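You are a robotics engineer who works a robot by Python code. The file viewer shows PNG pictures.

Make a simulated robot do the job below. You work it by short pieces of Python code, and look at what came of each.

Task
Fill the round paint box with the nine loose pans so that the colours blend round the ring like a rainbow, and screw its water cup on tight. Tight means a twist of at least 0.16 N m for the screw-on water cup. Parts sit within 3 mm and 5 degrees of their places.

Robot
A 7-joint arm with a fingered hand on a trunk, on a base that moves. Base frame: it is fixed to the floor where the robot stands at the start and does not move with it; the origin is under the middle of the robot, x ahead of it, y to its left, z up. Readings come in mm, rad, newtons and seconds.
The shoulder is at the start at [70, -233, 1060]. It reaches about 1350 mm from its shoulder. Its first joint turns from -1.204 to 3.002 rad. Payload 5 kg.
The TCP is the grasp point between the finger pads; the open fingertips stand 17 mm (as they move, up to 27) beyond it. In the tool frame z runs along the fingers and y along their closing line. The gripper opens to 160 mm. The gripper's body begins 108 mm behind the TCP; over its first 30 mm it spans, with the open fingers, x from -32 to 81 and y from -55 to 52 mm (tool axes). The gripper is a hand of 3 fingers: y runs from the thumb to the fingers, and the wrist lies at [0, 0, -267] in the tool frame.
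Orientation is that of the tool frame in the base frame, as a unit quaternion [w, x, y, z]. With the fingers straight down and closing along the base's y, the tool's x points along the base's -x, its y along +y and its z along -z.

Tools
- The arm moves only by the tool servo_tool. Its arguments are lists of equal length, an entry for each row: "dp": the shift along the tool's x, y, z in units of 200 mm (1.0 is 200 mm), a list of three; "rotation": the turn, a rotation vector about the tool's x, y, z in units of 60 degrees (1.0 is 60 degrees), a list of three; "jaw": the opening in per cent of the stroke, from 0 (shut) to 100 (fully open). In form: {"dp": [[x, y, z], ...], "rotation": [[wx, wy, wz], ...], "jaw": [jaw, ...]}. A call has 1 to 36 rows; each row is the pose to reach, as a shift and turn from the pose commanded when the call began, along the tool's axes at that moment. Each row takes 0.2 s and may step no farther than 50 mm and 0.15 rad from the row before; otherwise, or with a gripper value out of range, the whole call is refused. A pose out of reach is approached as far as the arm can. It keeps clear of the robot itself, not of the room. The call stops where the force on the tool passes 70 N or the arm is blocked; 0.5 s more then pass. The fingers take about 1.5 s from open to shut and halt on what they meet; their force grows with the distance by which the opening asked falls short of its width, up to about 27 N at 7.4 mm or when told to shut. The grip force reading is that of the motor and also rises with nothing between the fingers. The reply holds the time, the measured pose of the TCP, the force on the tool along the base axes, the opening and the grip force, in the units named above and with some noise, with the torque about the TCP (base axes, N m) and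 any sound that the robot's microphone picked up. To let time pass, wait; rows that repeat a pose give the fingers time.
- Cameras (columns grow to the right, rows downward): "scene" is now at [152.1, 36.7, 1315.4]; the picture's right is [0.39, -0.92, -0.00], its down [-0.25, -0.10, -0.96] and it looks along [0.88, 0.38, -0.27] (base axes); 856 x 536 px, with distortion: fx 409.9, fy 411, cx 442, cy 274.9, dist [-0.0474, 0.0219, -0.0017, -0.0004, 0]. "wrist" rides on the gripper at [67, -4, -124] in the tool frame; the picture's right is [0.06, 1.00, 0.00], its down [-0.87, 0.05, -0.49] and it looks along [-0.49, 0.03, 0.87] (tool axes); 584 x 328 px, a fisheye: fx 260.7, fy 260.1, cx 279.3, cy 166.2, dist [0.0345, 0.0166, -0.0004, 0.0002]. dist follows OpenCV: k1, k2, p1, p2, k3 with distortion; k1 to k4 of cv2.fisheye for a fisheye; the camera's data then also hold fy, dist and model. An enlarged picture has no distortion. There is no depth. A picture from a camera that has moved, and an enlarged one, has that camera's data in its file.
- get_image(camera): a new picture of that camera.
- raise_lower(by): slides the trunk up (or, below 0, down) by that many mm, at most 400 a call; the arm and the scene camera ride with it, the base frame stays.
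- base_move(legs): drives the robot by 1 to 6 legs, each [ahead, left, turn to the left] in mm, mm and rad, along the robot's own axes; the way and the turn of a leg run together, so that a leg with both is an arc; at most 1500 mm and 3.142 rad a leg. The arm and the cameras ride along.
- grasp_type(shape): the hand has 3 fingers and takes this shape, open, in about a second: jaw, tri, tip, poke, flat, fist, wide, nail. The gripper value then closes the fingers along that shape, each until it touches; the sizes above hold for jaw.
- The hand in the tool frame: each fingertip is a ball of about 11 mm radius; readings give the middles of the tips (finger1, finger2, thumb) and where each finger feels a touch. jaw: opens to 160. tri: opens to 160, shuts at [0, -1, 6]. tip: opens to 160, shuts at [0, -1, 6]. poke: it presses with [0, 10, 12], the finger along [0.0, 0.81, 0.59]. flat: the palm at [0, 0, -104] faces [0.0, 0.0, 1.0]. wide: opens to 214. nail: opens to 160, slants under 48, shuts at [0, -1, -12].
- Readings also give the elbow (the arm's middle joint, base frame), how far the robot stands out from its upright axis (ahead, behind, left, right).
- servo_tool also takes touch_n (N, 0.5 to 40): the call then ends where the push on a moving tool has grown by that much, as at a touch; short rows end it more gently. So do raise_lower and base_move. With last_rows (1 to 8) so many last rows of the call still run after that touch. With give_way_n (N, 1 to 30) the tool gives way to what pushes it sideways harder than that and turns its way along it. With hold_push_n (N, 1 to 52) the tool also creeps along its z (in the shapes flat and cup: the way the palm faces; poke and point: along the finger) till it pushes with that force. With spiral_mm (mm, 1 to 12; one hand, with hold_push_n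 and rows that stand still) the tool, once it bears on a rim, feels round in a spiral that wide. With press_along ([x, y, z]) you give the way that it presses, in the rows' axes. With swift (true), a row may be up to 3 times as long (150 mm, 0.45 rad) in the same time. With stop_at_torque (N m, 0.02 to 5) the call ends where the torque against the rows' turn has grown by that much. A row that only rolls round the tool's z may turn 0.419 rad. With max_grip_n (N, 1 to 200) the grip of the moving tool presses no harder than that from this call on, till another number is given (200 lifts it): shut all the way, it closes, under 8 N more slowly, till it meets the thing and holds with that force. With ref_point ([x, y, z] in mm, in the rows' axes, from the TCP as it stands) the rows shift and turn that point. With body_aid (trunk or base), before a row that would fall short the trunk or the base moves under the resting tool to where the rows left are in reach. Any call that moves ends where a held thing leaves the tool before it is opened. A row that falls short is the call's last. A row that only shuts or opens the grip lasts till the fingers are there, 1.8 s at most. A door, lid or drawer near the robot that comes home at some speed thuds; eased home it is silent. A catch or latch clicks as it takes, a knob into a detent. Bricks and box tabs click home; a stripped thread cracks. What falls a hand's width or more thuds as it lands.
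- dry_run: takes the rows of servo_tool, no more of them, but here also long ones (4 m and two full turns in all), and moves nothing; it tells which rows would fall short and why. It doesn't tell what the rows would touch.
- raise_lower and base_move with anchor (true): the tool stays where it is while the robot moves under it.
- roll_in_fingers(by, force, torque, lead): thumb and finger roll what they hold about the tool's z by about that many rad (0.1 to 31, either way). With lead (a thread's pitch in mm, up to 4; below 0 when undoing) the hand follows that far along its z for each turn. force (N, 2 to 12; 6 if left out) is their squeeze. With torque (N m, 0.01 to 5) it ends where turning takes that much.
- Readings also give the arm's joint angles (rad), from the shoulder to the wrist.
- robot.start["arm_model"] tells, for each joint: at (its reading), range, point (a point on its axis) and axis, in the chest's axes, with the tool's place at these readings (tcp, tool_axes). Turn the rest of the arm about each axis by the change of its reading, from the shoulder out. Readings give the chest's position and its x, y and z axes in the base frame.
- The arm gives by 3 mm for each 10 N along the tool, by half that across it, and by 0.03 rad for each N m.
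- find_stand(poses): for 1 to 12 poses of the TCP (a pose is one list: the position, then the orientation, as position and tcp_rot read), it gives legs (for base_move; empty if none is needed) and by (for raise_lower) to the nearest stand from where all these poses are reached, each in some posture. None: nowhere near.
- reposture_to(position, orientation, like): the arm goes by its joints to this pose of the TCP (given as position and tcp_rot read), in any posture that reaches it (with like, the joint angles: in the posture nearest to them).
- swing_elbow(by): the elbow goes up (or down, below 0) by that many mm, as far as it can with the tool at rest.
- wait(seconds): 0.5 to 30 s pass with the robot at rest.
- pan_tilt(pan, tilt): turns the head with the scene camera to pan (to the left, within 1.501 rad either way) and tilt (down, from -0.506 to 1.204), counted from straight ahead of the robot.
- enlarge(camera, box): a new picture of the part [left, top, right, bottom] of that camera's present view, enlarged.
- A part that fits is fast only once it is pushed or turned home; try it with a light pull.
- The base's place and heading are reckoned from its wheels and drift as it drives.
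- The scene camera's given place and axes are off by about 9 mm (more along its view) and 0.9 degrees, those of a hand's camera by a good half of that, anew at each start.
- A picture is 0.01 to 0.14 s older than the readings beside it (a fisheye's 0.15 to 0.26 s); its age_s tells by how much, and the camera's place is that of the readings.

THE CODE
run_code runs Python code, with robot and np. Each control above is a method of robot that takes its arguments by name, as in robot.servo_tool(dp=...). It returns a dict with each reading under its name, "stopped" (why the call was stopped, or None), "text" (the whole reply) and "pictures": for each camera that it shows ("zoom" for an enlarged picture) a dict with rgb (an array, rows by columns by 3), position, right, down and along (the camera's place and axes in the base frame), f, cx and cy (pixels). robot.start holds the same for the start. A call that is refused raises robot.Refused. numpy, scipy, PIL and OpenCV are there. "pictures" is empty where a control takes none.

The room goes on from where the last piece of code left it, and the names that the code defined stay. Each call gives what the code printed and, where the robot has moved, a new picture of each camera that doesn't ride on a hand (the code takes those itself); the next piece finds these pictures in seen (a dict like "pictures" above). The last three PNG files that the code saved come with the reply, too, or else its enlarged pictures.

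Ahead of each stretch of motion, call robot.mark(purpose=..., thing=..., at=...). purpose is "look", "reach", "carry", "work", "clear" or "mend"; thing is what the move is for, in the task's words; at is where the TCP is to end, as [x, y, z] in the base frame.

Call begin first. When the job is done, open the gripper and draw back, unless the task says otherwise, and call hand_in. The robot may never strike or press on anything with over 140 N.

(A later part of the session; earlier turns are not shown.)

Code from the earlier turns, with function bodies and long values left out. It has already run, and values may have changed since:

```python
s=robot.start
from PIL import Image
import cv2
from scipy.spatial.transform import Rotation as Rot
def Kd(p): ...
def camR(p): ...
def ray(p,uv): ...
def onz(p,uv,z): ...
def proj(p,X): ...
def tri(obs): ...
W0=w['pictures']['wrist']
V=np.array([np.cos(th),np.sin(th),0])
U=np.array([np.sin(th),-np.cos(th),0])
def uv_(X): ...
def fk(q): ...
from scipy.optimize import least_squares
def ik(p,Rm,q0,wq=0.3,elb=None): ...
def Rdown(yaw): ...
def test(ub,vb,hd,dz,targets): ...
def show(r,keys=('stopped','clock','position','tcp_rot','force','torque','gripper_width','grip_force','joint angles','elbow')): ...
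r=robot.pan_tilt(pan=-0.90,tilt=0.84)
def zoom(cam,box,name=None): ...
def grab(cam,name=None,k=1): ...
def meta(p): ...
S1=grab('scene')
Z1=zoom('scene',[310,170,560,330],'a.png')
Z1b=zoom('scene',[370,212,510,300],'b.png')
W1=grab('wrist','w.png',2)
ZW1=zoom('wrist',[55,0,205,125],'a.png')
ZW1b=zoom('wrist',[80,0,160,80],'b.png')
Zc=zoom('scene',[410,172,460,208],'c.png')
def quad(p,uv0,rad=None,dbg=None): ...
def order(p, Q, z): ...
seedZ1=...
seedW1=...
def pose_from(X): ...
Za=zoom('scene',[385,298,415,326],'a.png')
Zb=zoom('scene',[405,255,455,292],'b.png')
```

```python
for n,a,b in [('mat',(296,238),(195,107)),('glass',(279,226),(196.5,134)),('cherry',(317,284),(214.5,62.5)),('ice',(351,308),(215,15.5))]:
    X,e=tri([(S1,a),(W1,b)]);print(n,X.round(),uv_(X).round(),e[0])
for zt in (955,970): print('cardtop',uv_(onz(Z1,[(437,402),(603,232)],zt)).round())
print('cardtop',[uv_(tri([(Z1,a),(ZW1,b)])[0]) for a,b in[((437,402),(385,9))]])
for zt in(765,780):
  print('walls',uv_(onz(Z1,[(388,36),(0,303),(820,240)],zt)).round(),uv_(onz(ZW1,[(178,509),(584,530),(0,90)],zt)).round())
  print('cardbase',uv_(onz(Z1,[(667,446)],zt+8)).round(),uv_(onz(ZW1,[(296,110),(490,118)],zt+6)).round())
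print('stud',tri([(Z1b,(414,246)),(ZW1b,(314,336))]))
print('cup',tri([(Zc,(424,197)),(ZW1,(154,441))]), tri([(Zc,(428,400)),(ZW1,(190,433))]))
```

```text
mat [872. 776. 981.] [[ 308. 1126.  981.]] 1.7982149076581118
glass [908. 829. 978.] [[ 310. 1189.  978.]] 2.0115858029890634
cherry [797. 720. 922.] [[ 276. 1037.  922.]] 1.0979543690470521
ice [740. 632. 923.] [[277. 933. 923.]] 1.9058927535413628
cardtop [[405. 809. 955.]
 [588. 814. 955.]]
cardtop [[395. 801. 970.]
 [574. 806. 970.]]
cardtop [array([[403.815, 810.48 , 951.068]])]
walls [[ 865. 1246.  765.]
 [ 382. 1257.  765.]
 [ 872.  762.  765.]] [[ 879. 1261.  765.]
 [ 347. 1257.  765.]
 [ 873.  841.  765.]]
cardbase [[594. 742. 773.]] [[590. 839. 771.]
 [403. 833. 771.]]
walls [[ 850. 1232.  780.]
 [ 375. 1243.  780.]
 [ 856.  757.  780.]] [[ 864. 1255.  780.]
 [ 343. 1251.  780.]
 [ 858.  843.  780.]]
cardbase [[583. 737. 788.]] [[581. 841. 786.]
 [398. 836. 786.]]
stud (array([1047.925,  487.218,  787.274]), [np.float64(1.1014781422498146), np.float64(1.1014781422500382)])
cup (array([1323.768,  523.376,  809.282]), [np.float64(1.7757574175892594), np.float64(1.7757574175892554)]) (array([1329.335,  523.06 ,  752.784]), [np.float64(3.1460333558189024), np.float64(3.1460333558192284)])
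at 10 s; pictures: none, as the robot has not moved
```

```python
from scipy.interpolate import PchipInterpolator
from scipy.ndimage import gaussian_filter1d
ST={'r':r,'jaw':100.}
def q2R(q): return Rot.from_quat([q[1],q[2],q[3],q[0]]).as_matrix()
def P_(u,v,z): return u*U+v*V+np.array([0,0,z],float)
def Rof(ang,tilt=(0,0)):
    # ang: table angle (deg) of tool y ; tilt: lean (deg) of the hand's top toward table +u, +v
    lean=np.radians(tilt[0])*U+np.radians(tilt[1])*V
    return Rot.from_rotvec(np.cross([0,0,1.],lean)).as_matrix()@Rdown(np.radians(ang-33))
def cur():
    r=ST['r'];return np.array(r['position'],float),q2R(r['tcp_rot'])
def decomp(R,near):
    up=-R[:,2];ax=np.cross([0,0,1.],up);n=np.linalg.norm(ax);rv=ax/n*np.arcsin(n) if n>1e-9 else np.zeros(3)
    lean=np.cross(rv,[0,0,1.]);R0=Rot.from_rotvec(-rv).as_matrix()@R
    a=np.degrees(np.arctan2(R0[1,1],R0[0,1]))+33;a+=360*round((near-a)/360)
    return a,np.degrees(lean@U),np.degrees(lean@V)
ST['ang']=180.
def state():
    p,R=cur();a,tu,tv=decomp(R,ST['ang']);return np.r_[p,a,tu,tv,ST['jaw']]
def WP(p,ang,tilt=(0,0),jaw=None): return np.r_[p,ang,tilt,np.nan if jaw is None else jaw]
def plan(wps,vmax=42,wmax=8.0,start=None,ease=True):
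    A=[state() if start is None else start]
    for w_ in wps:
        w_=w_.copy()
        if np.isnan(w_[6]):w_[6]=A[-1][6]
        A.append(w_)
    A=np.array(A)
    def cost(D): return np.maximum.reduce([np.linalg.norm(D[:,:3],axis=1)/vmax,np.linalg.norm(D[:,3:6],axis=1)/wmax,abs(D[:,6])/14,1e-6+0*D[:,0]])
    t=np.r_[0,np.cumsum(cost(np.diff(A,axis=0)))]
    D=PchipInterpolator(t,A)(np.linspace(0,t[-1],600)) if len(A)>2 else np.linspace(A[0],A[1],600)
    c=np.r_[0,np.cumsum(cost(np.diff(D,axis=0)))];Tt=c[-1]
    n=int(np.ceil(Tt))+(1 if ease and Tt>1 else 0)
    while True:
        wgt=np.ones(n)
        if ease and n>=3: wgt[0]=0.55;wgt[-1]=0.4
        if ease and n>=6: wgt[-2]=0.75
        if Tt/wgt.sum()<=1.001:break
        n+=1
    ss=np.cumsum(wgt)/wgt.sum()*Tt
    return np.array([np.interp(ss,c,D[:,i]) for i in range(7)]).T
def rows(path):
    p0,R0=cur();dp=[];ro=[];prev=np.zeros(3)
    for x in path:
        dp.append((R0.T@(x[:3]-p0)/200).tolist())
        rv=Rot.from_matrix(R0.T@Rof(x[3],x[4:6])).as_rotvec();n=np.linalg.norm(rv)
        if n>1e-6:
            rv=min([rv*(n+k*2*np.pi)/n for k in(-1,0,1)],key=lambda z:np.linalg.norm(z-prev))
        prev=rv;ro.append((rv/(np.pi/3)).tolist())
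    return dict(dp=dp,rotation=ro,jaw=[float(np.clip(x[6],0,100)) for x in path])
LOG=[]
def run(path,**kw):
    r=robot.servo_tool(**rows(path),**kw);ST['r']=r;ST['ang']=decomp(cur()[1],path[-1][3])[0];ST['jaw']=float(path[-1][6]);LOG.append(r)
    st=state()
    print('rows',len(path),'stopped',r['stopped'],'t',r['clock'],'pos',st[:3].round(1),'uv',uv_(st[:3])[0,:2].round(),'ang/tilt',st[3:6].round(2),'err',(st[:6]-path[-1][:6]).round(2),'\n  F',r['force'],'T',r['torque'],'w',r['gripper_width'],'g',r['grip_force'],'q',r['joint angles'],'elb',uv_(np.array(r['elbow']))[0].round(),'\n  tips',r['fingertips'],{k:v for k,v in r.items() if 'touch' in k or 'sound' in k or 'feel' in k})
    return r
def dry(path):
    t=robot.dry_run(**rows(path))['text'];print(t);return t
def mark(purpose,thing,at): robot.mark(purpose=purpose,thing=thing,at=[float(round(x,1)) for x in at[:3]])
path=plan([WP(P_(400,1000,1090),222,jaw=42)]);print(len(path));t=dry(path)
if 'every row is in reach' in t:
    mark('reach','blue-violet pan',P_(376,1015,800));r=run(path);print(r['text'])
    W2=grab('wrist','w.png',2)
```

```text
11
every row is in reach
fingertips at the last pose, as now bent (base frame): [[792.0, 592.0, 1086.0], [787.0, 622.0, 1086.0], [969.0, 636.0, 1087.0]]
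rows 11 stopped None t 12.7 pos [ 880.   618.7 1092.4] uv [401. 998.] ang/tilt [222.08  -0.13  -0.1 ] err [-0.11 -2.11  2.4   0.08 -0.13 -0.1 ] 
  F [-0.7, -0.7, -0.8] T [0.0, 0.01, -0.04] w 69.3 g 6.9 q [2.332, 1.079, -2.424, 2.054, -1.283, 0.213, 0.127] elb [ 646.  668. 1570.] 
  tips [[14.9, 44.6, 6.1], [-14.5, 45.6, 6.2], [0.6, -47.1, 5.7]] {}
clock: 12.7
position: [880.0, 618.7, 1092.4]
tcp_rot: [-0.001, 0.761, -0.649, 0.001]
force: [-0.7, -0.7, -0.8]
torque: [0.0, 0.01, -0.04]
gripper_width: 69.3
grip_force: 6.9
shape: jaw
fingertips: [[14.9, 44.6, 6.1], [-14.5, 45.6, 6.2], [0.6, -47.1, 5.7]]
joint angles: [2.332, 1.079, -2.424, 2.054, -1.283, 0.213, 0.127]
elbow: [905.7, 208.8, 1569.9]
joints allow a turn about the tool's z of: [2.793, -3.142]
trunk travel left (down, up): [-779.0, 161.0]
robot x, y, heading: [140.1, 346.8, 0.998]
stands out: [702.0, 280.0, 280.0, 825.0]
chest position: [150.2, 348.0, 1388.8]
chest axes: [[0.5436, 0.8393, -0.0035], [-0.8393, 0.5436, 0.0055], [0.0065, -0.0001, 1.0]]
head pan, tilt: [-0.901, 0.841]
at 13 s; pictures: scene, w.png
```

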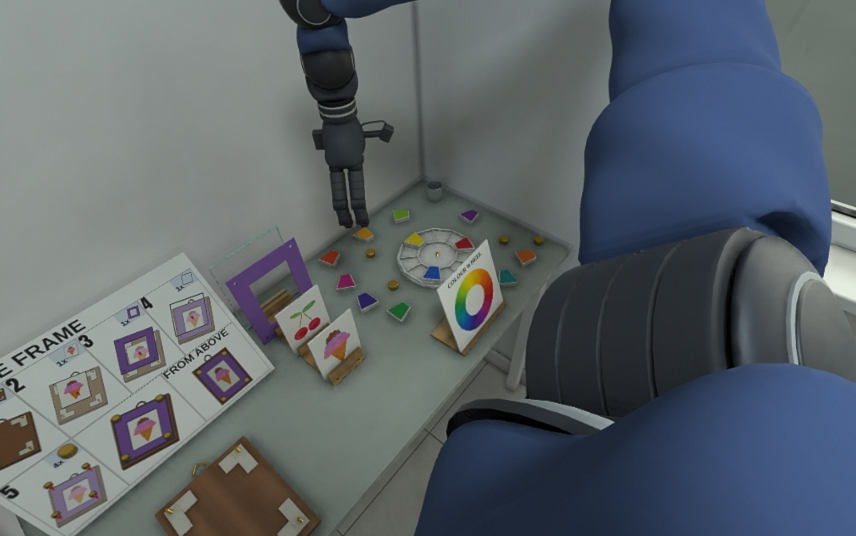

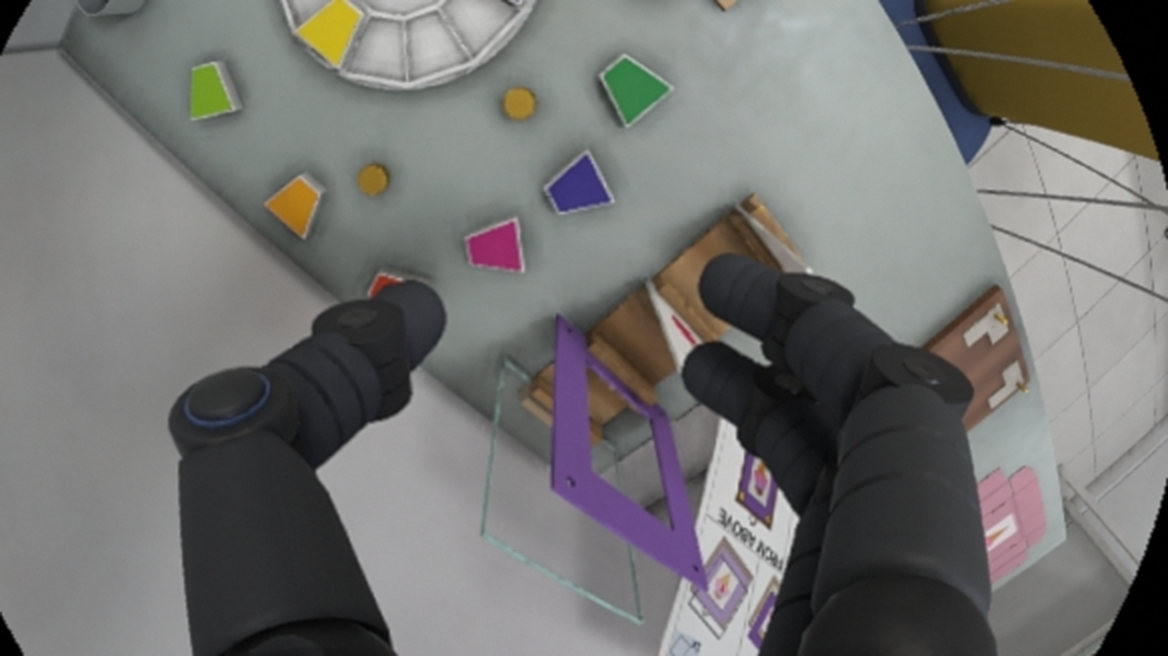

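```python
S2=grab('scene');R2=cur()
Zh2=zoom('scene',[270,0,430,240],'a.png');print(meta(Zh2),Zh2['rgb'].shape)
Zh3=zoom('scene',[300,140,400,240],'b.png')
def overlay(p,pts,name,col=(255,0,0),k=1,lines=()):
    im=cv2.resize(np.ascontiguousarray(p['rgb']),None,fx=k,fy=k,interpolation=cv2.INTER_CUBIC)
    if len(pts):
      for u in proj(p,pts): cv2.circle(im,tuple(int(x) for x in np.round((u+0.5)*k-0.5)),2,col,-1)
    for L in lines:
        u=np.round(((proj(p,L)+0.5)*k-0.5)*16).astype(np.int32);cv2.polylines(im,[u],True,col,1,cv2.LINE_AA,4)
    Image.fromarray(im).save(name)
p0,R0=cur();tips=np.array(ST['r']['fingertips'])
pts=[p0+R0@t for t in tips]+[p0+R0@[0,0,z_] for z_ in(0,-50,-100,-150,-200,-267)]+[p0+R0@[67,-4,-124]]
overlay(Zh2,pts,'a.png',k=2);overlay(Zh3,pts,'b.png')
overlay(W2,pts[:4],'w.png',k=2)
```

```text
{'position': array([ 264.9,  398. , 1588.6]), 'right': array([ 0.096, -0.995, -0.001]), 'down': array([-0.746, -0.071, -0.662]), 'along': array([ 0.659,  0.064, -0.75 ]), 'f': 900.9, 'cx': 633.5, 'cy': 613.0, 'age_s': 0.036} (537, 856, 3)
at 13 s; pictures: a.png, b.png, w.png
```

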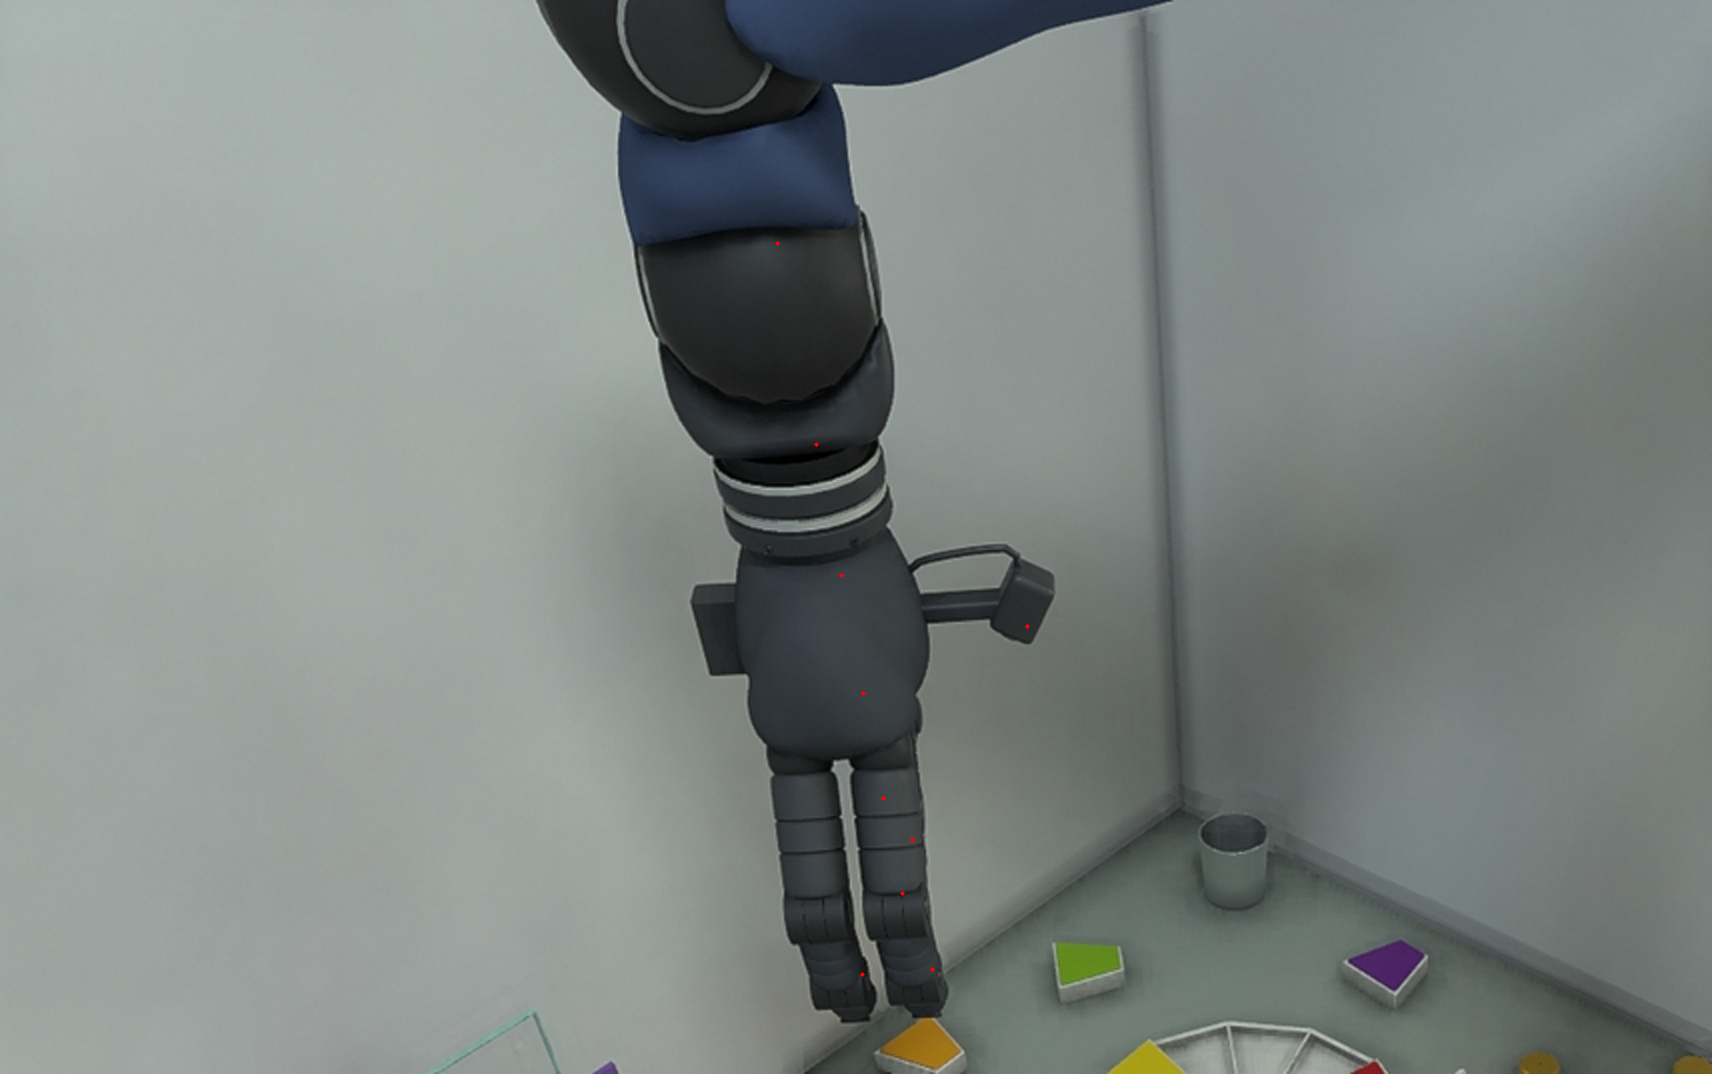

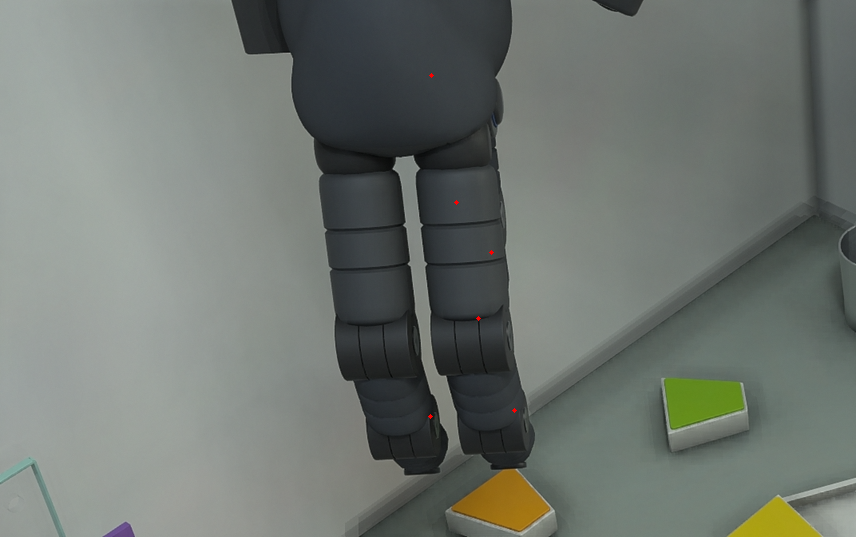

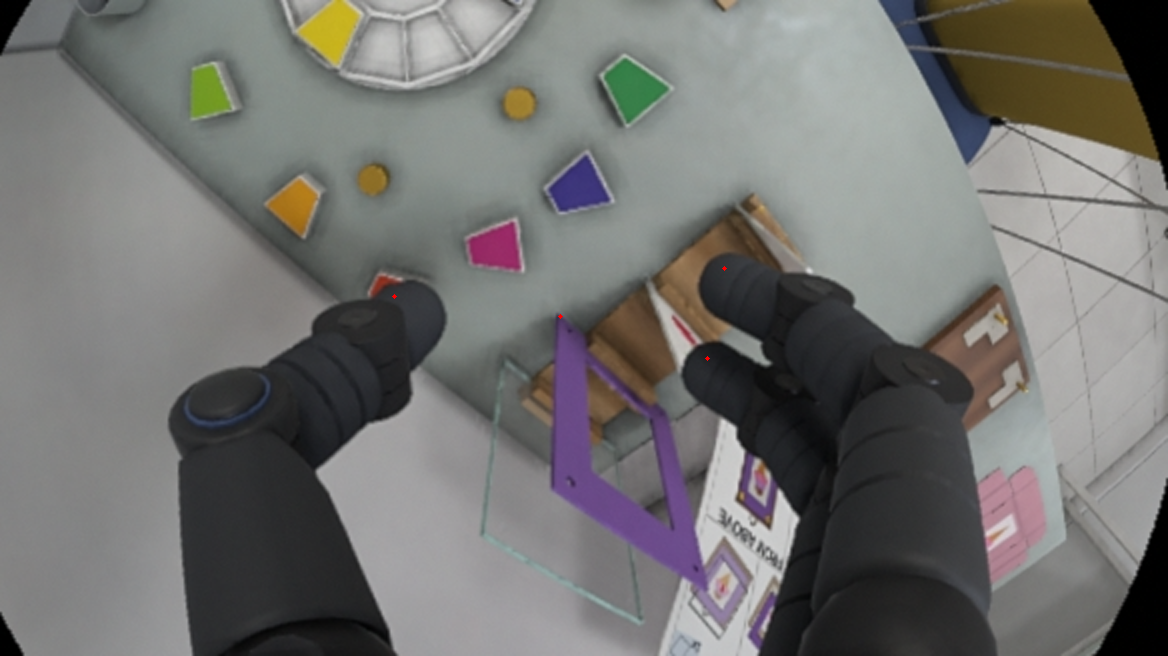

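```python
OBS=[]  # (view id, cam, pic, name, corners)
EST={}
for k in seedZ1:
    zz=785 if k not in('red','yellow','blue') else 793
    Q,X=order(Z1,quad(Z1,seedZ1[k])[0],zz);c,a=pose_from(X);EST[k]=np.r_[c,a,zz]
CAL={'wrist':np.zeros(6),'scene':np.zeros(6)}
def corr(p,cam,d=None):
    d=CAL[cam] if d is None else d
    R=camR(p);u_,_,vt=np.linalg.svd(R);R=u_@vt
    R2_=R@Rot.from_rotvec(d[3:]).as_matrix();q=dict(p);q['position']=p['position']+R@d[:3]
    q['right'],q['down'],q['along']=R2_.T;return q
def zoomat(cam,full,X,rad,name=None):
    pc=corr(full,cam);X=np.array(X,float)
    pts=X+rad*np.array([[np.cos(a),np.sin(a),0] for a in np.arange(0,6.28,0.5)])
    if (X-pc['position'])@pc['along']<20: return None
    u=proj(pc,pts);H,W_=full['rgb'].shape[:2]
    c=proj(pc,X)[0]
    if not(0<c[0]<W_ and 0<c[1]<H):return None
    b=[max(0,u[:,0].min()),max(0,u[:,1].min()),min(W_,u[:,0].max()+1),min(H,u[:,1].max()+1)]
    return zoom(cam,b,name)
def observe(vid,cam,full,keys=None,rad=48,tol=0.5,store=True):
    out={}
    for k in (keys or EST):
        e=EST[k];X=[e[0],e[1],e[3]]
        zp=zoomat(cam,full,X,rad)
        if zp is None:continue
        pc=corr(zp,cam);q=quad(zp,proj(pc,X)[0])
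        if q is None:continue
        Q,Xq=order(pc,q[0],e[3]);Ls=np.array([np.linalg.norm(Xq[(i+1)%4]-Xq[i]) for i in range(4)]);c,a=pose_from(Xq)
        ok=q[1]<tol and abs(Ls[1]-Ls[3])<2 and abs(Ls[0]/Ls[1]-1.04)<0.06 and abs(Ls[2]/Ls[0]-0.5)<0.04
        print(vid,k,'res %.2f'%q[1],Ls.round(1),c.round(1),round(a,1),ok)
        if ok:
            out[k]=(zp,Q)
            if store:OBS.append((vid,cam,meta(zp),k,Q))
    return out
for k in seedW1:
    Q,X=order(ZW1,quad(ZW1,seedW1[k])[0],785);OBS.append(('W1','wrist',meta(ZW1),k,Q))
observe('S2','scene',S2);observe('W2','wrist',W2)
ZT2=zoom('wrist',[150,90,430,230]);tips2=np.array(ST['r']['fingertips']);pose2=cur()
Image.fromarray(ZT2['rgb']).save('t.png');print(meta(ZT2))
path=plan([WP(P_(383,1012,905),252,jaw=40)]);t=dry(path)
if 'every row is in reach' in t:
    r=run(path);W3=grab('wrist','w.png',2);observe('W3','wrist',W3)
```

```text
S2 redor res 0.11 [46.5 44.4 23.3 44.6] [1008.2  775. ] 158.9 True
S2 yelor res 0.13 [46.2 44.7 23.3 44.5] [1106.6  703.1] 56.8 True
S2 yelgr res 0.11 [46.4 44.2 24.  44. ] [1201.6  611.3] 105.1 True
S2 violet res 0.11 [46.3 44.8 23.2 45. ] [1220.2  404.6] 139.7 True
S2 orange res 0.11 [46.6 44.9 23.7 44.9] [1062.7  242.3] 113.4 True
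S2 teal res 0.17 [46.7 45.  23.2 44.7] [982.4 298.9] 196.3 True
S2 green res 0.12 [46.4 44.6 23.4 44.7] [849.4 556.8] 145.4 True
S2 bluevi res 0.12 [46.3 44.6 23.  44.6] [871.5 647.9] 220.7 True
S2 magenta res 0.13 [46.2 44.5 22.9 44.6] [927.3 713. ] 197.9 True
S2 yellow res 0.12 [46.8 45.  23.6 44.7] [1087.2  551.9] 58.1 True
S2 red res 0.13 [46.7 44.7 23.7 44.9] [1082.8  418. ] 297.6 True
S2 blue res 0.15 [46.6 45.  23.1 45.1] [970.2 490.1] 177.5 True
W2 redor res 3.97 [15.5 23.6  2.8 32.5] [1018.   780.7] 235.7 False
W2 yelor res 0.10 [47.9 46.6 24.  46.7] [1104.7  713.9] 56.5 True
W2 yelgr res 0.09 [48.6 45.9 24.7 46. ] [1204.3  618.8] 104.7 True
W2 green res 0.08 [47.4 45.6 23.8 45.7] [834.7 559.9] 145.7 True
W2 bluevi res 0.09 [47.5 45.8 23.8 45.6] [857.8 654.2] 220.9 True
W2 magenta res 0.09 [47.8 45.9 24.  45.8] [916.3 722.3] 198.4 True
W2 yellow res 0.11 [48.5 46.6 24.4 46.7] [1080.   555.1] 57.5 True
{'position': array([ 894. ,  555.8, 1216.5]), 'right': array([-0.976, -0.22 , -0.003]), 'down': array([-0.194,  0.851,  0.489]), 'along': array([-0.105,  0.477, -0.872]), 'f': 482.4, 'cx': 265.2, 'cy': 305.5, 'age_s': 0.216}
every row is in reach
fingertips at the last pose, as now bent (base frame): [[845.0, 602.0, 899.0], [826.0, 626.0, 899.0], [907.0, 672.0, 900.0]]
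rows 6 stopped None t 15.1 pos [867.5 640.7 906. ] uv [ 379. 1010.] ang/tilt [251.92   0.     0.  ] err [-4.89  0.56  1.   -0.08  0.    0.  ] 
  F [-0.1, -0.6, -0.1] T [0.01, -0.01, 0.0] w 64.7 g 0.1 q [1.88, 1.066, -2.267, 1.969, -1.126, -0.028, -0.408] elb [ 639.  729. 1457.] 
  tips [[15.2, 42.9, 5.8], [-14.6, 42.7, 6.7], [-0.1, -44.2, 4.7]] {}
W3 redor res 0.09 [51.3 48.2 26.1 48.4] [1000.   789.7] 158.8 True
W3 yelor res 0.11 [50.  48.9 25.  48.8] [1107.  711.] 56.3 True
W3 magenta res 11.03 [42.8 42.2 21.  63.9] [910.8 718. ] 49.0 False
at 15 s; pictures: scene, t.png, w.png
```

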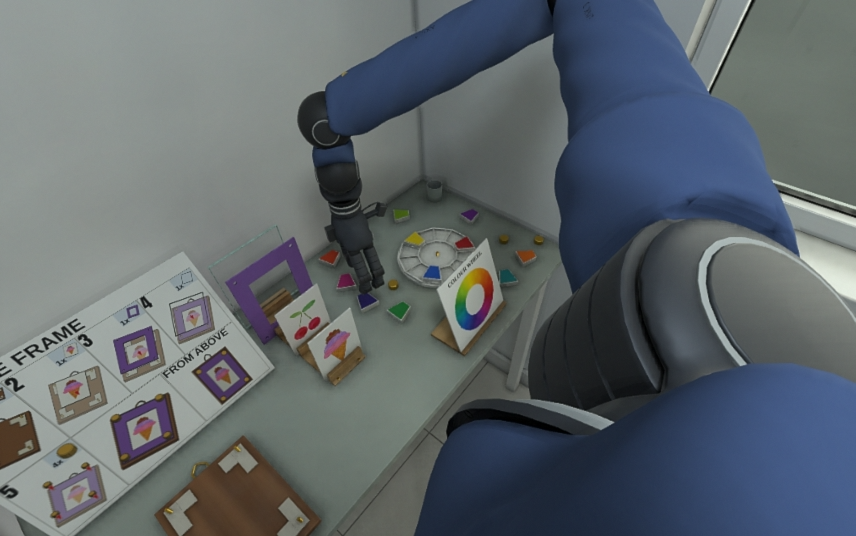

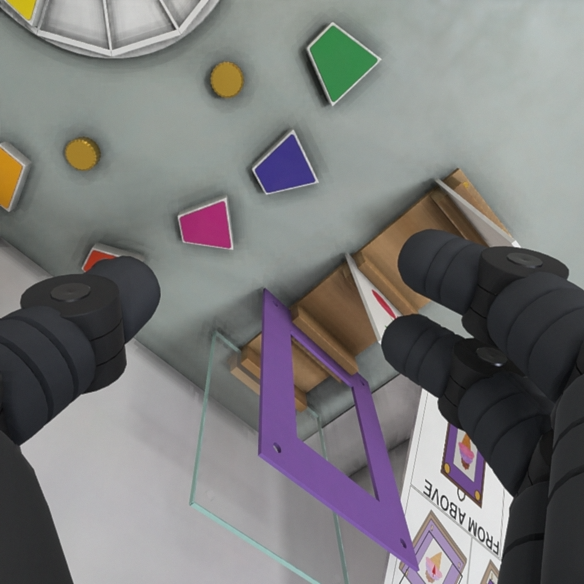

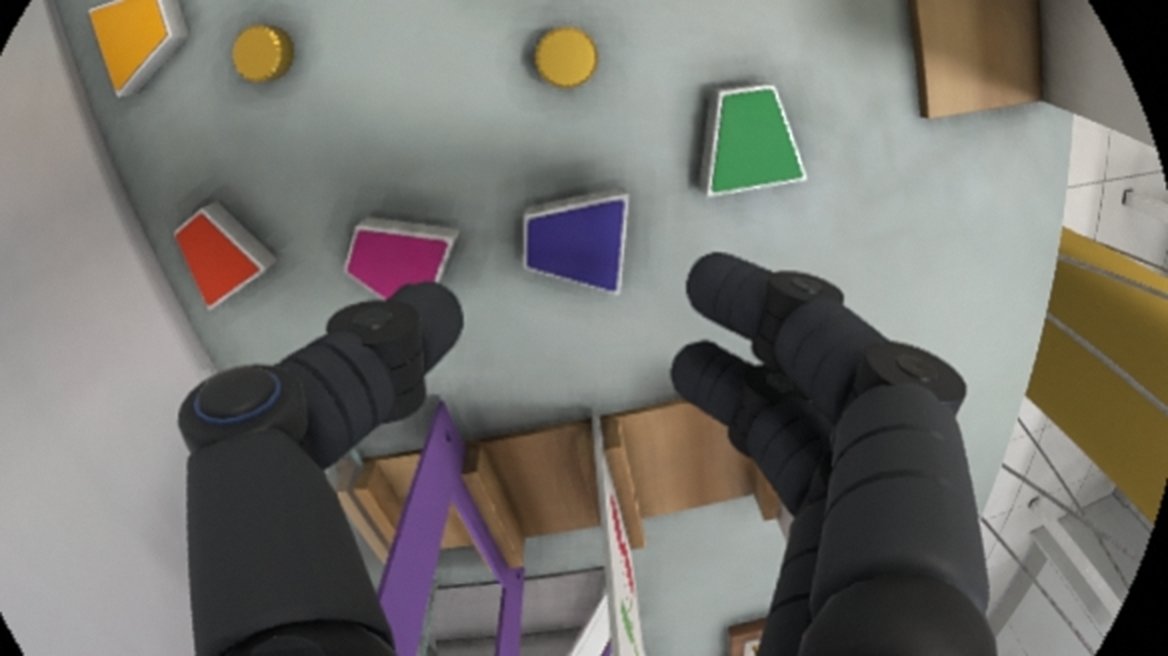

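```python
SH=np.array([46.5,23.3,43.]);ZT={'loose':778.,'set':786.}
SET={'red','yellow','blue'}
def corners(e,sh=None,z=None):
    wo,wi,d=SH if sh is None else sh;a=np.radians(e[2]);o=np.array([np.cos(a),np.sin(a)]);t=np.array([-o[1],o[0]])
    c=np.array([e[:2]+o*d/2-t*wo/2,e[:2]+o*d/2+t*wo/2,e[:2]-o*d/2+t*wi/2,e[:2]-o*d/2-t*wi/2])
    return np.c_[c,np.full(4,e[3] if z is None else z)]
def pproj(p,X):
    c=(X-p['position'])@camR(p);return c[:,:2]/c[:,2:]*p['f']+[p['cx'],p['cy']]
VD={};EXTRA=[]
def BA(obs=None,verbose=True,sp=0.3,sr=0.0008):
    obs=OBS if obs is None else obs
    ks=sorted({o[3] for o in obs});vs=sorted({o[0] for o in obs})
    x0=np.r_[CAL['wrist'],CAL['scene'],SH,ZT['loose'],ZT['set'],np.concatenate([EST[k][:3] for k in ks]),np.zeros(6*len(vs))]
    n0=17+3*len(ks)
    def f(x,rep=False):
        out=[];rp={}
        for vid,cam,p,k,Q in obs:
            d=(x[:6] if cam=='wrist' else x[6:12])+x[n0+6*vs.index(vid):][:6]
            pc=corr(p,cam,d);e=x[17+3*ks.index(k):][:3]
            X=corners(e,x[12:15],x[16] if k in SET else x[15])
            sc=np.linalg.norm((X.mean(0)-pc['position'])@pc['along'])/p['f']
            rs=(pproj(pc,X)-Q).ravel()*sc
            out.append(rs/(0.25 if cam=='scene' else 0.2));rp.setdefault(vid,[]).append(rs)
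        if rep:return {v:np.sqrt(np.mean(np.square(a))).round(2) for v,a in rp.items()}
        out+=[x[:3]/4,x[3:6]/0.008,x[6:9]/7,x[9:12]/0.014,(x[n0:].reshape(-1,6)/np.r_[[sp]*3,[sr]*3]).ravel()]
        for g in EXTRA: out.append(np.atleast_1d(g(x)))
        return np.concatenate(out)
    so=least_squares(f,x0,x_scale='jac',loss='soft_l1',f_scale=2);x=so.x
    sd=np.sqrt(np.diag(np.linalg.inv(so.jac.T@so.jac)))
    CAL['wrist'],CAL['scene']=x[:6],x[6:12];SH[:]=x[12:15];ZT['loose'],ZT['set']=x[15:17]
    for i,k in enumerate(ks):EST[k]=np.r_[x[17+3*i:20+3*i],x[16] if k in SET else x[15]]
    for i,v in enumerate(vs):VD[v]=x[n0+6*i:][:6]
    if verbose:
        print('wrist',x[:3].round(2),np.degrees(x[3:6]).round(2),'sd',sd[:3].round(2),np.degrees(sd[3:6]).round(2));print('scene',x[6:9].round(1),np.degrees(x[9:12]).round(2))
        print('shape',SH,'z',x[15:17],sd[15:17],'rms',f(x,True))
        for v in vs:print(' ',v,VD[v][:3].round(2),np.degrees(VD[v][3:]).round(3))
        for i,k in enumerate(ks):print(k,EST[k].round(1),uv_(np.r_[EST[k][:2],0])[0,:2].round(1),round((EST[k][2]+33)%360,1),sd[17+3*i:20+3*i].round(2))
BA(verbose=False)
W3=grab('wrist');print(W3['position'],cur()[0]+cur()[1]@[67,-4,-124])
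observe('W3','wrist',W3,keys=['green','bluevi']);BA()
```

```text
[ 913.9  591.2 1027.9] [ 912.704  591.086 1030.   ]
W3 green res 0.10 [44.6 42.9 22.4 42.9] [840.9 555.9] 145.0 True
W3 bluevi res 0.09 [44.8 42.9 22.5 43. ] [863.7 644.1] 219.9 True
wrist [-4.66 -2.24 -4.23] [ 0.42 -0.03  0.5 ] sd [1.18 2.12 3.49] [0.07 0.13 0.21]
scene [-2.3  3.   5. ] [0.64 0.05 0.67]
shape [44.546 22.287 41.385] z [813.151 825.366] [4.011 4.02 ] rms {'W1': np.float64(0.34), 'S2': np.float64(0.28), 'W2': np.float64(0.12), 'W3': np.float64(0.19)}
  S2 [-0.    0.01  0.01] [0.002 0.    0.002]
  W1 [-0.19  0.02 -0.27] [ 0.045 -0.118 -0.077]
  W2 [0.38 0.09 0.77] [-0.084  0.134  0.368]
  W3 [-0.17 -0.12 -0.27] [ 0.027 -0.004 -0.027]
blue [952.9 488.7 177.  825.4] [533.  928.8] 210.0 [1.54 1.03 0.29]
bluevi [863.1 642.9 220.  813.2] [ 373.7 1009.3] 253.0 [1.03 0.82 0.27]
green [840.2 554.7 144.9 813.2] [402.5 922.8] 177.9 [1.31 0.91 0.26]
magenta [918.7 705.8 197.4 813.2] [ 386.  1092.3] 230.4 [0.87 0.79 0.28]
orange [1043.3  248.9  112.7  813.2] [739.4 776.9] 145.7 [2.51 1.53 0.41]
red [1061.1  418.2  297.   825.4] [662.1 928.7] 330.0 [1.82 1.34 0.3 ]
redor [999.  765.8 158.7 813.2] [ 420.7 1186.3] 191.7 [0.84 0.89 0.29]
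teal [965.8 304.3 195.5 813.2] [644.2 781.2] 228.5 [2.27 1.31 0.41]
violet [1200.4  404.1  139.   813.2] [786.6 992.7] 172.0 [1.96 1.78 0.31]
yelgr [1186.2  605.4  104.1  813.2] [ 665.1 1153.7] 137.1 [1.31 1.56 0.28]
yellow [1068.   547.4   57.   825.4] [ 597.5 1040.8] 90.0 [1.36 1.23 0.27]
yelor [1094.4  695.3   56.   813.2] [ 539.1 1179.2] 89.0 [1.01 1.19 0.26]
at 15 s; pictures: 058_zoom.png, 059_zoom.png
```

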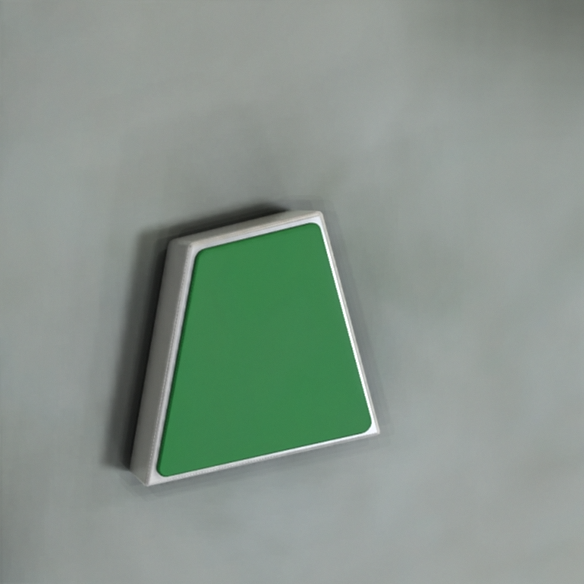

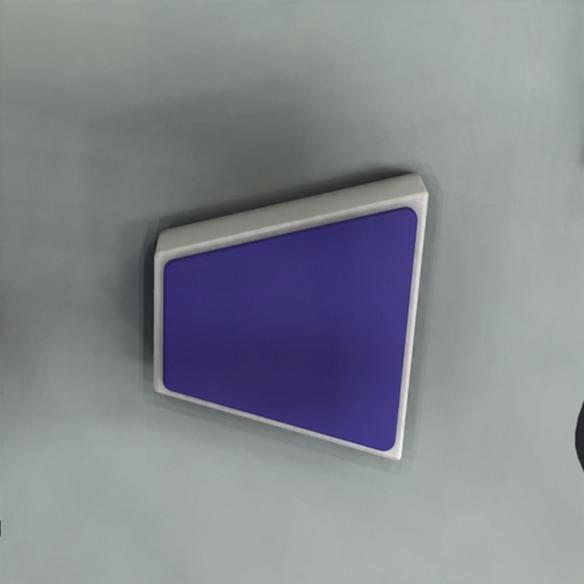

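```python
for i in range(4):
    p=grab('wrist');print(p['position'],p['right'].round(4).tolist(),p['down'].round(4).tolist())
for o in OBS:
    if o[0] in('W2','W3'):print(o[0],o[3],o[2]['position'],o[2]['right'].round(4).tolist())
BA(sp=0.6,sr=0.003)
ZT3=zoom('wrist',[190,115,400,225]);p0,R0=cur();tips=np.array(ST['r']['fingertips'])
def circ(c,r,n):
    n=n/np.linalg.norm(n);a=np.cross(n,[0.3,0.5,0.8]);a/=np.linalg.norm(a);b=np.cross(n,a)
    return np.array([c+r*(np.cos(t)*a+np.sin(t)*b) for t in np.linspace(0,6.283,40)])
pc=corr(ZT3,'wrist')
p0c=np.array(ZT3['position'])-R0@[66.9,-4.8,-123.1]
overlay(pc,[],'t.png',k=2,lines=[circ(p0c+R0@t,11,p0c+R0@t-pc['position']) for t in tips])
```

```text
[ 913.9  591.2 1027.9] [-0.7366, -0.6763, 0.0002] [-0.5889, 0.6415, 0.4917]
[ 913.9  591.2 1027.9] [-0.7366, -0.6763, 0.0002] [-0.5889, 0.6415, 0.4917]
[ 913.9  591.2 1027.9] [-0.7366, -0.6763, 0.0002] [-0.5889, 0.6415, 0.4917]
[ 913.9  591.2 1027.9] [-0.7366, -0.6763, 0.0002] [-0.5889, 0.6415, 0.4917]
W2 yelor [ 894.   555.8 1216.5] [-0.9755, -0.22, -0.0032]
W2 yelgr [ 894.   555.8 1216.5] [-0.9755, -0.22, -0.0032]
W2 green [ 894.   555.8 1216.5] [-0.9755, -0.22, -0.0032]
W2 bluevi [ 894.   555.8 1216.5] [-0.9755, -0.22, -0.0032]
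W2 magenta [ 894.   555.8 1216.5] [-0.9755, -0.22, -0.0032]
W2 yellow [ 894.   555.8 1216.5] [-0.9755, -0.22, -0.0032]
W3 redor [ 913.9  591.2 1027.9] [-0.7366, -0.6763, 0.0002]
W3 yelor [ 913.9  591.2 1027.9] [-0.7366, -0.6763, 0.0002]
W3 green [ 913.9  591.2 1027.9] [-0.7366, -0.6763, 0.0002]
W3 bluevi [ 913.9  591.2 1027.9] [-0.7366, -0.6763, 0.0002]
wrist [-5.15 -1.64 -3.32] [0.4  0.15 0.39] sd [1.52 2.21 3.41] [0.12 0.18 0.26]
scene [-0.9  1.7  6.7] [ 0.55 -0.1   0.49]
shape [44.431 22.233 41.279] z [813.458 825.668] [3.964 3.968] rms {'W1': np.float64(0.33), 'S2': np.float64(0.28), 'W2': np.float64(0.11), 'W3': np.float64(0.18)}
  S2 [-0.01  0.01  0.04] [ 0.024 -0.005  0.021]
  W1 [-0.08 -0.04 -0.2 ] [ 0.177 -0.139 -0.102]
  W2 [ 0.15 -0.23  0.65] [-0.142  0.185  0.347]
  W3 [-0.16  0.23 -0.47] [ 0.026 -0.014 -0.1  ]
blue [952.5 490.1 177.2 825.7] [531.9 929.8] 210.2 [1.97 1.54 0.33]
bluevi [862.3 643.7 220.2 813.5] [ 372.6 1009.5] 253.2 [1.46 1.22 0.31]
green [839.8 555.6 145.2 813.5] [401.7 923.3] 178.2 [1.73 1.35 0.31]
magenta [917.5 706.7 197.7 813.5] [ 384.6 1092.4] 230.7 [1.35 1.19 0.32]
orange [1043.6  251.1  112.9  813.5] [738.4 779. ] 145.9 [3.03 2.22 0.44]
red [1060.7  420.2  297.2  825.7] [660.7 930.1] 330.2 [2.29 1.93 0.34]
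redor [997.4 766.8 158.9 813.5] [ 418.9 1186.3] 191.9 [1.37 1.28 0.33]
teal [966.1 306.2 195.7 813.5] [643.5 782.9] 228.7 [2.76 1.94 0.44]
violet [1199.5  406.7  139.2  813.5] [784.5 994.3] 172.2 [2.49 2.44 0.35]
yelgr [1184.4  607.4  104.4  813.5] [ 662.5 1154.5] 137.4 [1.87 2.08 0.32]
yellow [1067.   549.2   57.2  825.7] [ 595.8 1041.7] 90.2 [1.83 1.74 0.31]
yelor [1092.7  696.8   56.2  813.5] [ 536.9 1179.5] 89.2 [1.56 1.64 0.31]
at 15 s; pictures: t.png
```

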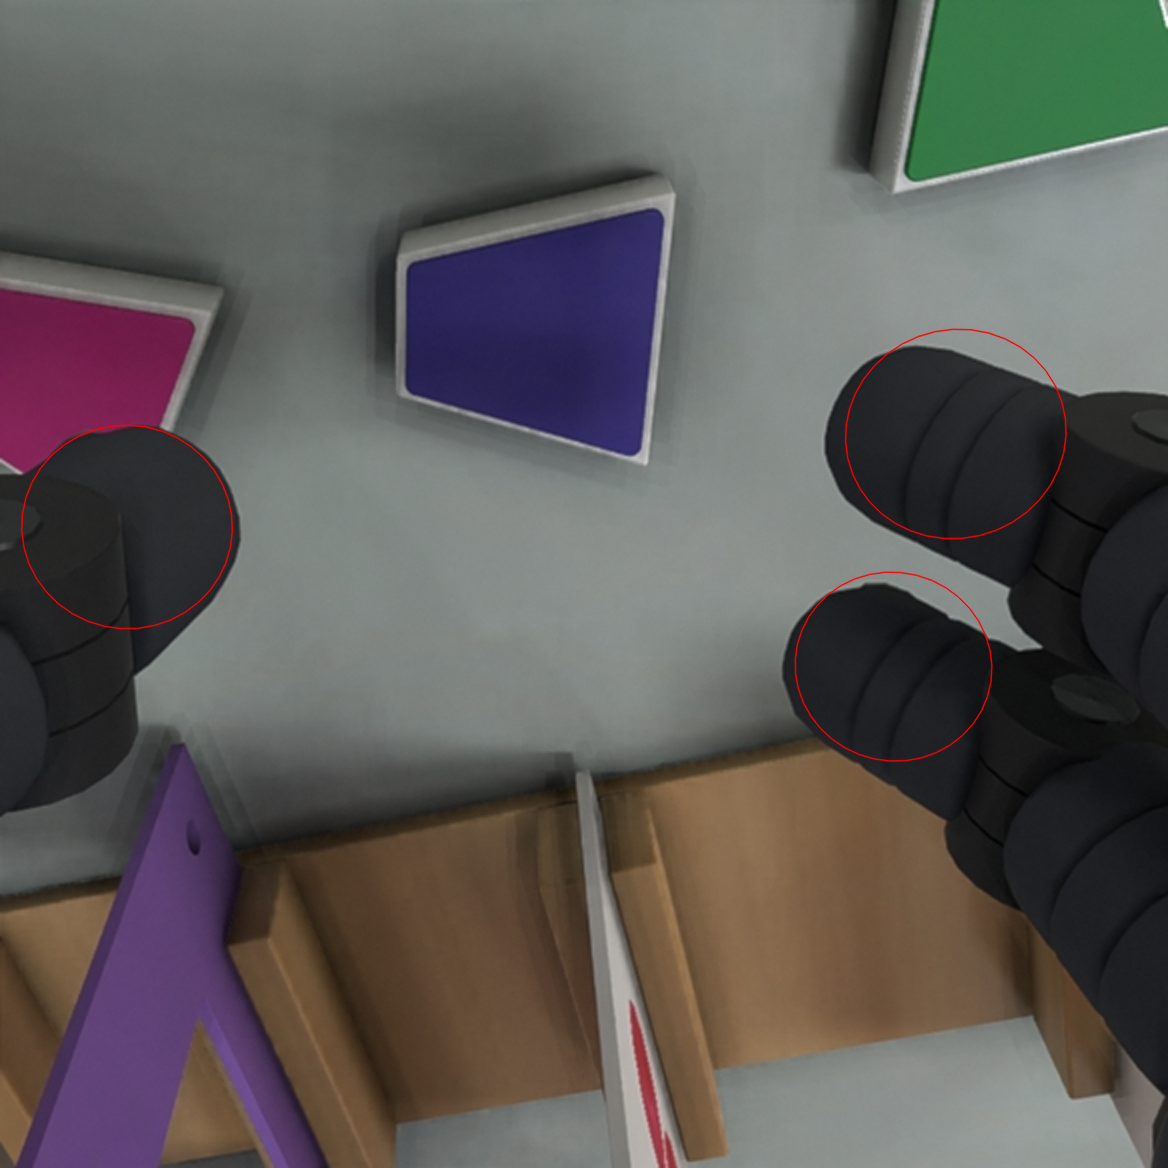

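```python
MOUNT=np.array([66.9,-4.8,-123.1]);
RM=q2R(s['tcp_rot']).T@camR(W0);u_,_,vt=np.linalg.svd(RM);RM=u_@vt
def toolpose(p):
    R=camR(p);u_,_,vt=np.linalg.svd(R);R=u_@vt@RM.T;return p['position']-R@MOUNT,R
def intool(p,uv,axis,val):
    pc=corr(p,'wrist');t,R=toolpose(p);o=R.T@(pc['position']-t);d=ray(pc,uv)@R
    return o+d*((val-o[axis])/d[:,axis])[:,None]
print(RM)
for x_ in(12,15):print('thumb ring, rim, dip',intool(W3,[(118.5,198.5),(90,207),(187,161)],0,x_))
for x_ in(26,28):print('f1 pip, rim, dip',intool(W3,[(456,185),(483,194),(402,143)],0,x_))
zt=798
print('back wall',uv_(onz(corr(W3,'wrist'),[(24,0),(45,62),(75,125),(105,183)],zt)).round(), uv_(onz(corr(W2,'wrist'),[(31,26),(100,92),(165,149),(230,203)],zt)).round())
print('table back edge',uv_(onz(corr(W3,'wrist'),[(29,0),(50,62),(80,125),(109,183)],zt)).round())
print('walls S',uv_(onz(corr(Z1,'scene'),[(388,36),(388,28),(0,303),(0,293),(820,240),(820,230)],zt)).round())
e=EST['bluevi'];ang=(e[2]+33)%360
path=plan([WP([e[0],e[1],835],ang,jaw=39)],vmax=30);r=run(path)
W4=grab('wrist','w.png',2);observe('W4','wrist',W4);BA(sp=0.6,sr=0.003)
```

```text
[[ 0.064 -0.87  -0.489]
 [ 0.998  0.055  0.031]
 [-0.    -0.49   0.872]]
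thumb ring, rim, dip [[ 12.    -68.725 -52.882]
 [ 12.    -78.214 -59.95 ]
 [ 12.    -49.829 -19.924]]
thumb ring, rim, dip [[ 15.    -65.675 -56.646]
 [ 15.    -74.669 -63.347]
 [ 15.    -47.762 -25.405]]
f1 pip, rim, dip [[ 26.     60.34  -54.049]
 [ 26.     70.303 -60.067]
 [ 26.     52.934 -16.508]]
f1 pip, rim, dip [[ 28.     57.109 -57.311]
 [ 28.     66.615 -63.052]
 [ 28.     50.042 -21.491]]
back wall [[ 589. 1239.  798.]
 [ 514. 1241.  798.]
 [ 434. 1238.  798.]
 [ 356. 1241.  798.]] [[ 848. 1241.  798.]
 [ 632. 1242.  798.]
 [ 464. 1244.  798.]
 [ 296. 1248.  798.]]
table back edge [[ 585. 1232.  798.]
 [ 510. 1234.  798.]
 [ 432. 1231.  798.]
 [ 354. 1234.  798.]]
walls S [[ 844. 1227.  798.]
 [ 855. 1235.  798.]
 [ 377. 1239.  798.]
 [ 384. 1248.  798.]
 [ 843.  758.  798.]
 [ 854.  764.  798.]]
rows 4 stopped None t 16.4 pos [864.3 643.5 833.4] uv [ 374. 1010.] ang/tilt [253.2   -0.1   -0.13] err [ 1.99 -0.21 -1.6   0.01 -0.1  -0.13] 
  F [0.3, -0.1, -1.3] T [0.03, 0.0, -0.01] w 61.8 g 0.0 q [1.656, 1.061, -2.131, 1.902, -1.1, -0.119, -0.475] elb [ 637.  744. 1394.] 
  tips [[14.9, 40.1, 6.7], [-15.1, 41.0, 5.8], [0.2, -42.9, 5.7]] {}
W4 redor res 0.10 [44.8 42.2 22.9 42.2] [996.6 762.4] 158.5 True
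W4 green res 0.17 [44.4 42.6 22.2 42.4] [840.1 554.6] 145.0 True
W4 magenta res 5.89 [30.6 22.7 14.2 37.7] [927.3 705.8] 272.1 False
wrist [-5.39 -2.51 -3.8 ] [0.45 0.13 0.33] sd [1.4  2.2  3.46] [0.11 0.17 0.25]
scene [0.3 2.3 5.5] [ 0.57 -0.06  0.48]
shape [44.585 22.329 41.397] z [812.197 824.446] [3.987 3.992] rms {'W1': np.float64(0.35), 'S2': np.float64(0.27), 'W2': np.float64(0.11), 'W3': np.float64(0.16), 'W4': np.float64(0.22)}
  S2 [0.   0.02 0.04] [ 0.025 -0.003  0.021]
  W1 [-0.01  0.02 -0.23] [ 0.116 -0.165 -0.061]
  W2 [ 0.06 -0.41  0.71] [-0.117  0.176  0.415]
  W3 [ 0.17 -0.33 -0.12] [ 0.068  0.036 -0.005]
  W4 [-0.33  0.74 -0.36] [-0.009 -0.025 -0.175]
blue [953.5 488.4 177.2 824.4] [533.7 928.9] 210.2 [1.86 1.37 0.33]
bluevi [863.1 642.4 220.2 812.2] [ 373.9 1008.9] 253.2 [1.34 1.08 0.31]
green [840.5 554.1 145.1 812.2] [403.1 922.4] 178.1 [1.61 1.18 0.3 ]
magenta [918.5 705.5 197.6 812.2] [ 386.  1091.9] 230.6 [1.22 1.08 0.31]
orange [1044.9  248.8  112.9  812.2] [740.8 777.7] 145.9 [2.92 1.97 0.43]
red [1062.   418.3  297.2  824.4] [662.9 929.2] 330.2 [2.17 1.74 0.33]
redor [998.5 765.7 158.9 812.2] [ 420.4 1186. ] 191.9 [1.24 1.2  0.31]
teal [967.2 304.  195.7 812.2] [645.6 781.7] 228.7 [2.65 1.7  0.43]
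violet [1201.3  404.7  139.2  812.2] [787.  993.7] 172.2 [2.35 2.27 0.34]
yelgr [1186.2  606.   104.4  812.2] [ 664.8 1154.2] 137.4 [1.72 1.98 0.31]
yellow [1068.3  547.6   57.2  824.4] [ 597.7 1041.1] 90.2 [1.7  1.61 0.31]
yelor [1094.1  695.6   56.2  812.2] [ 538.7 1179.3] 89.2 [1.42 1.55 0.3 ]
at 16 s; pictures: scene, w.png
```

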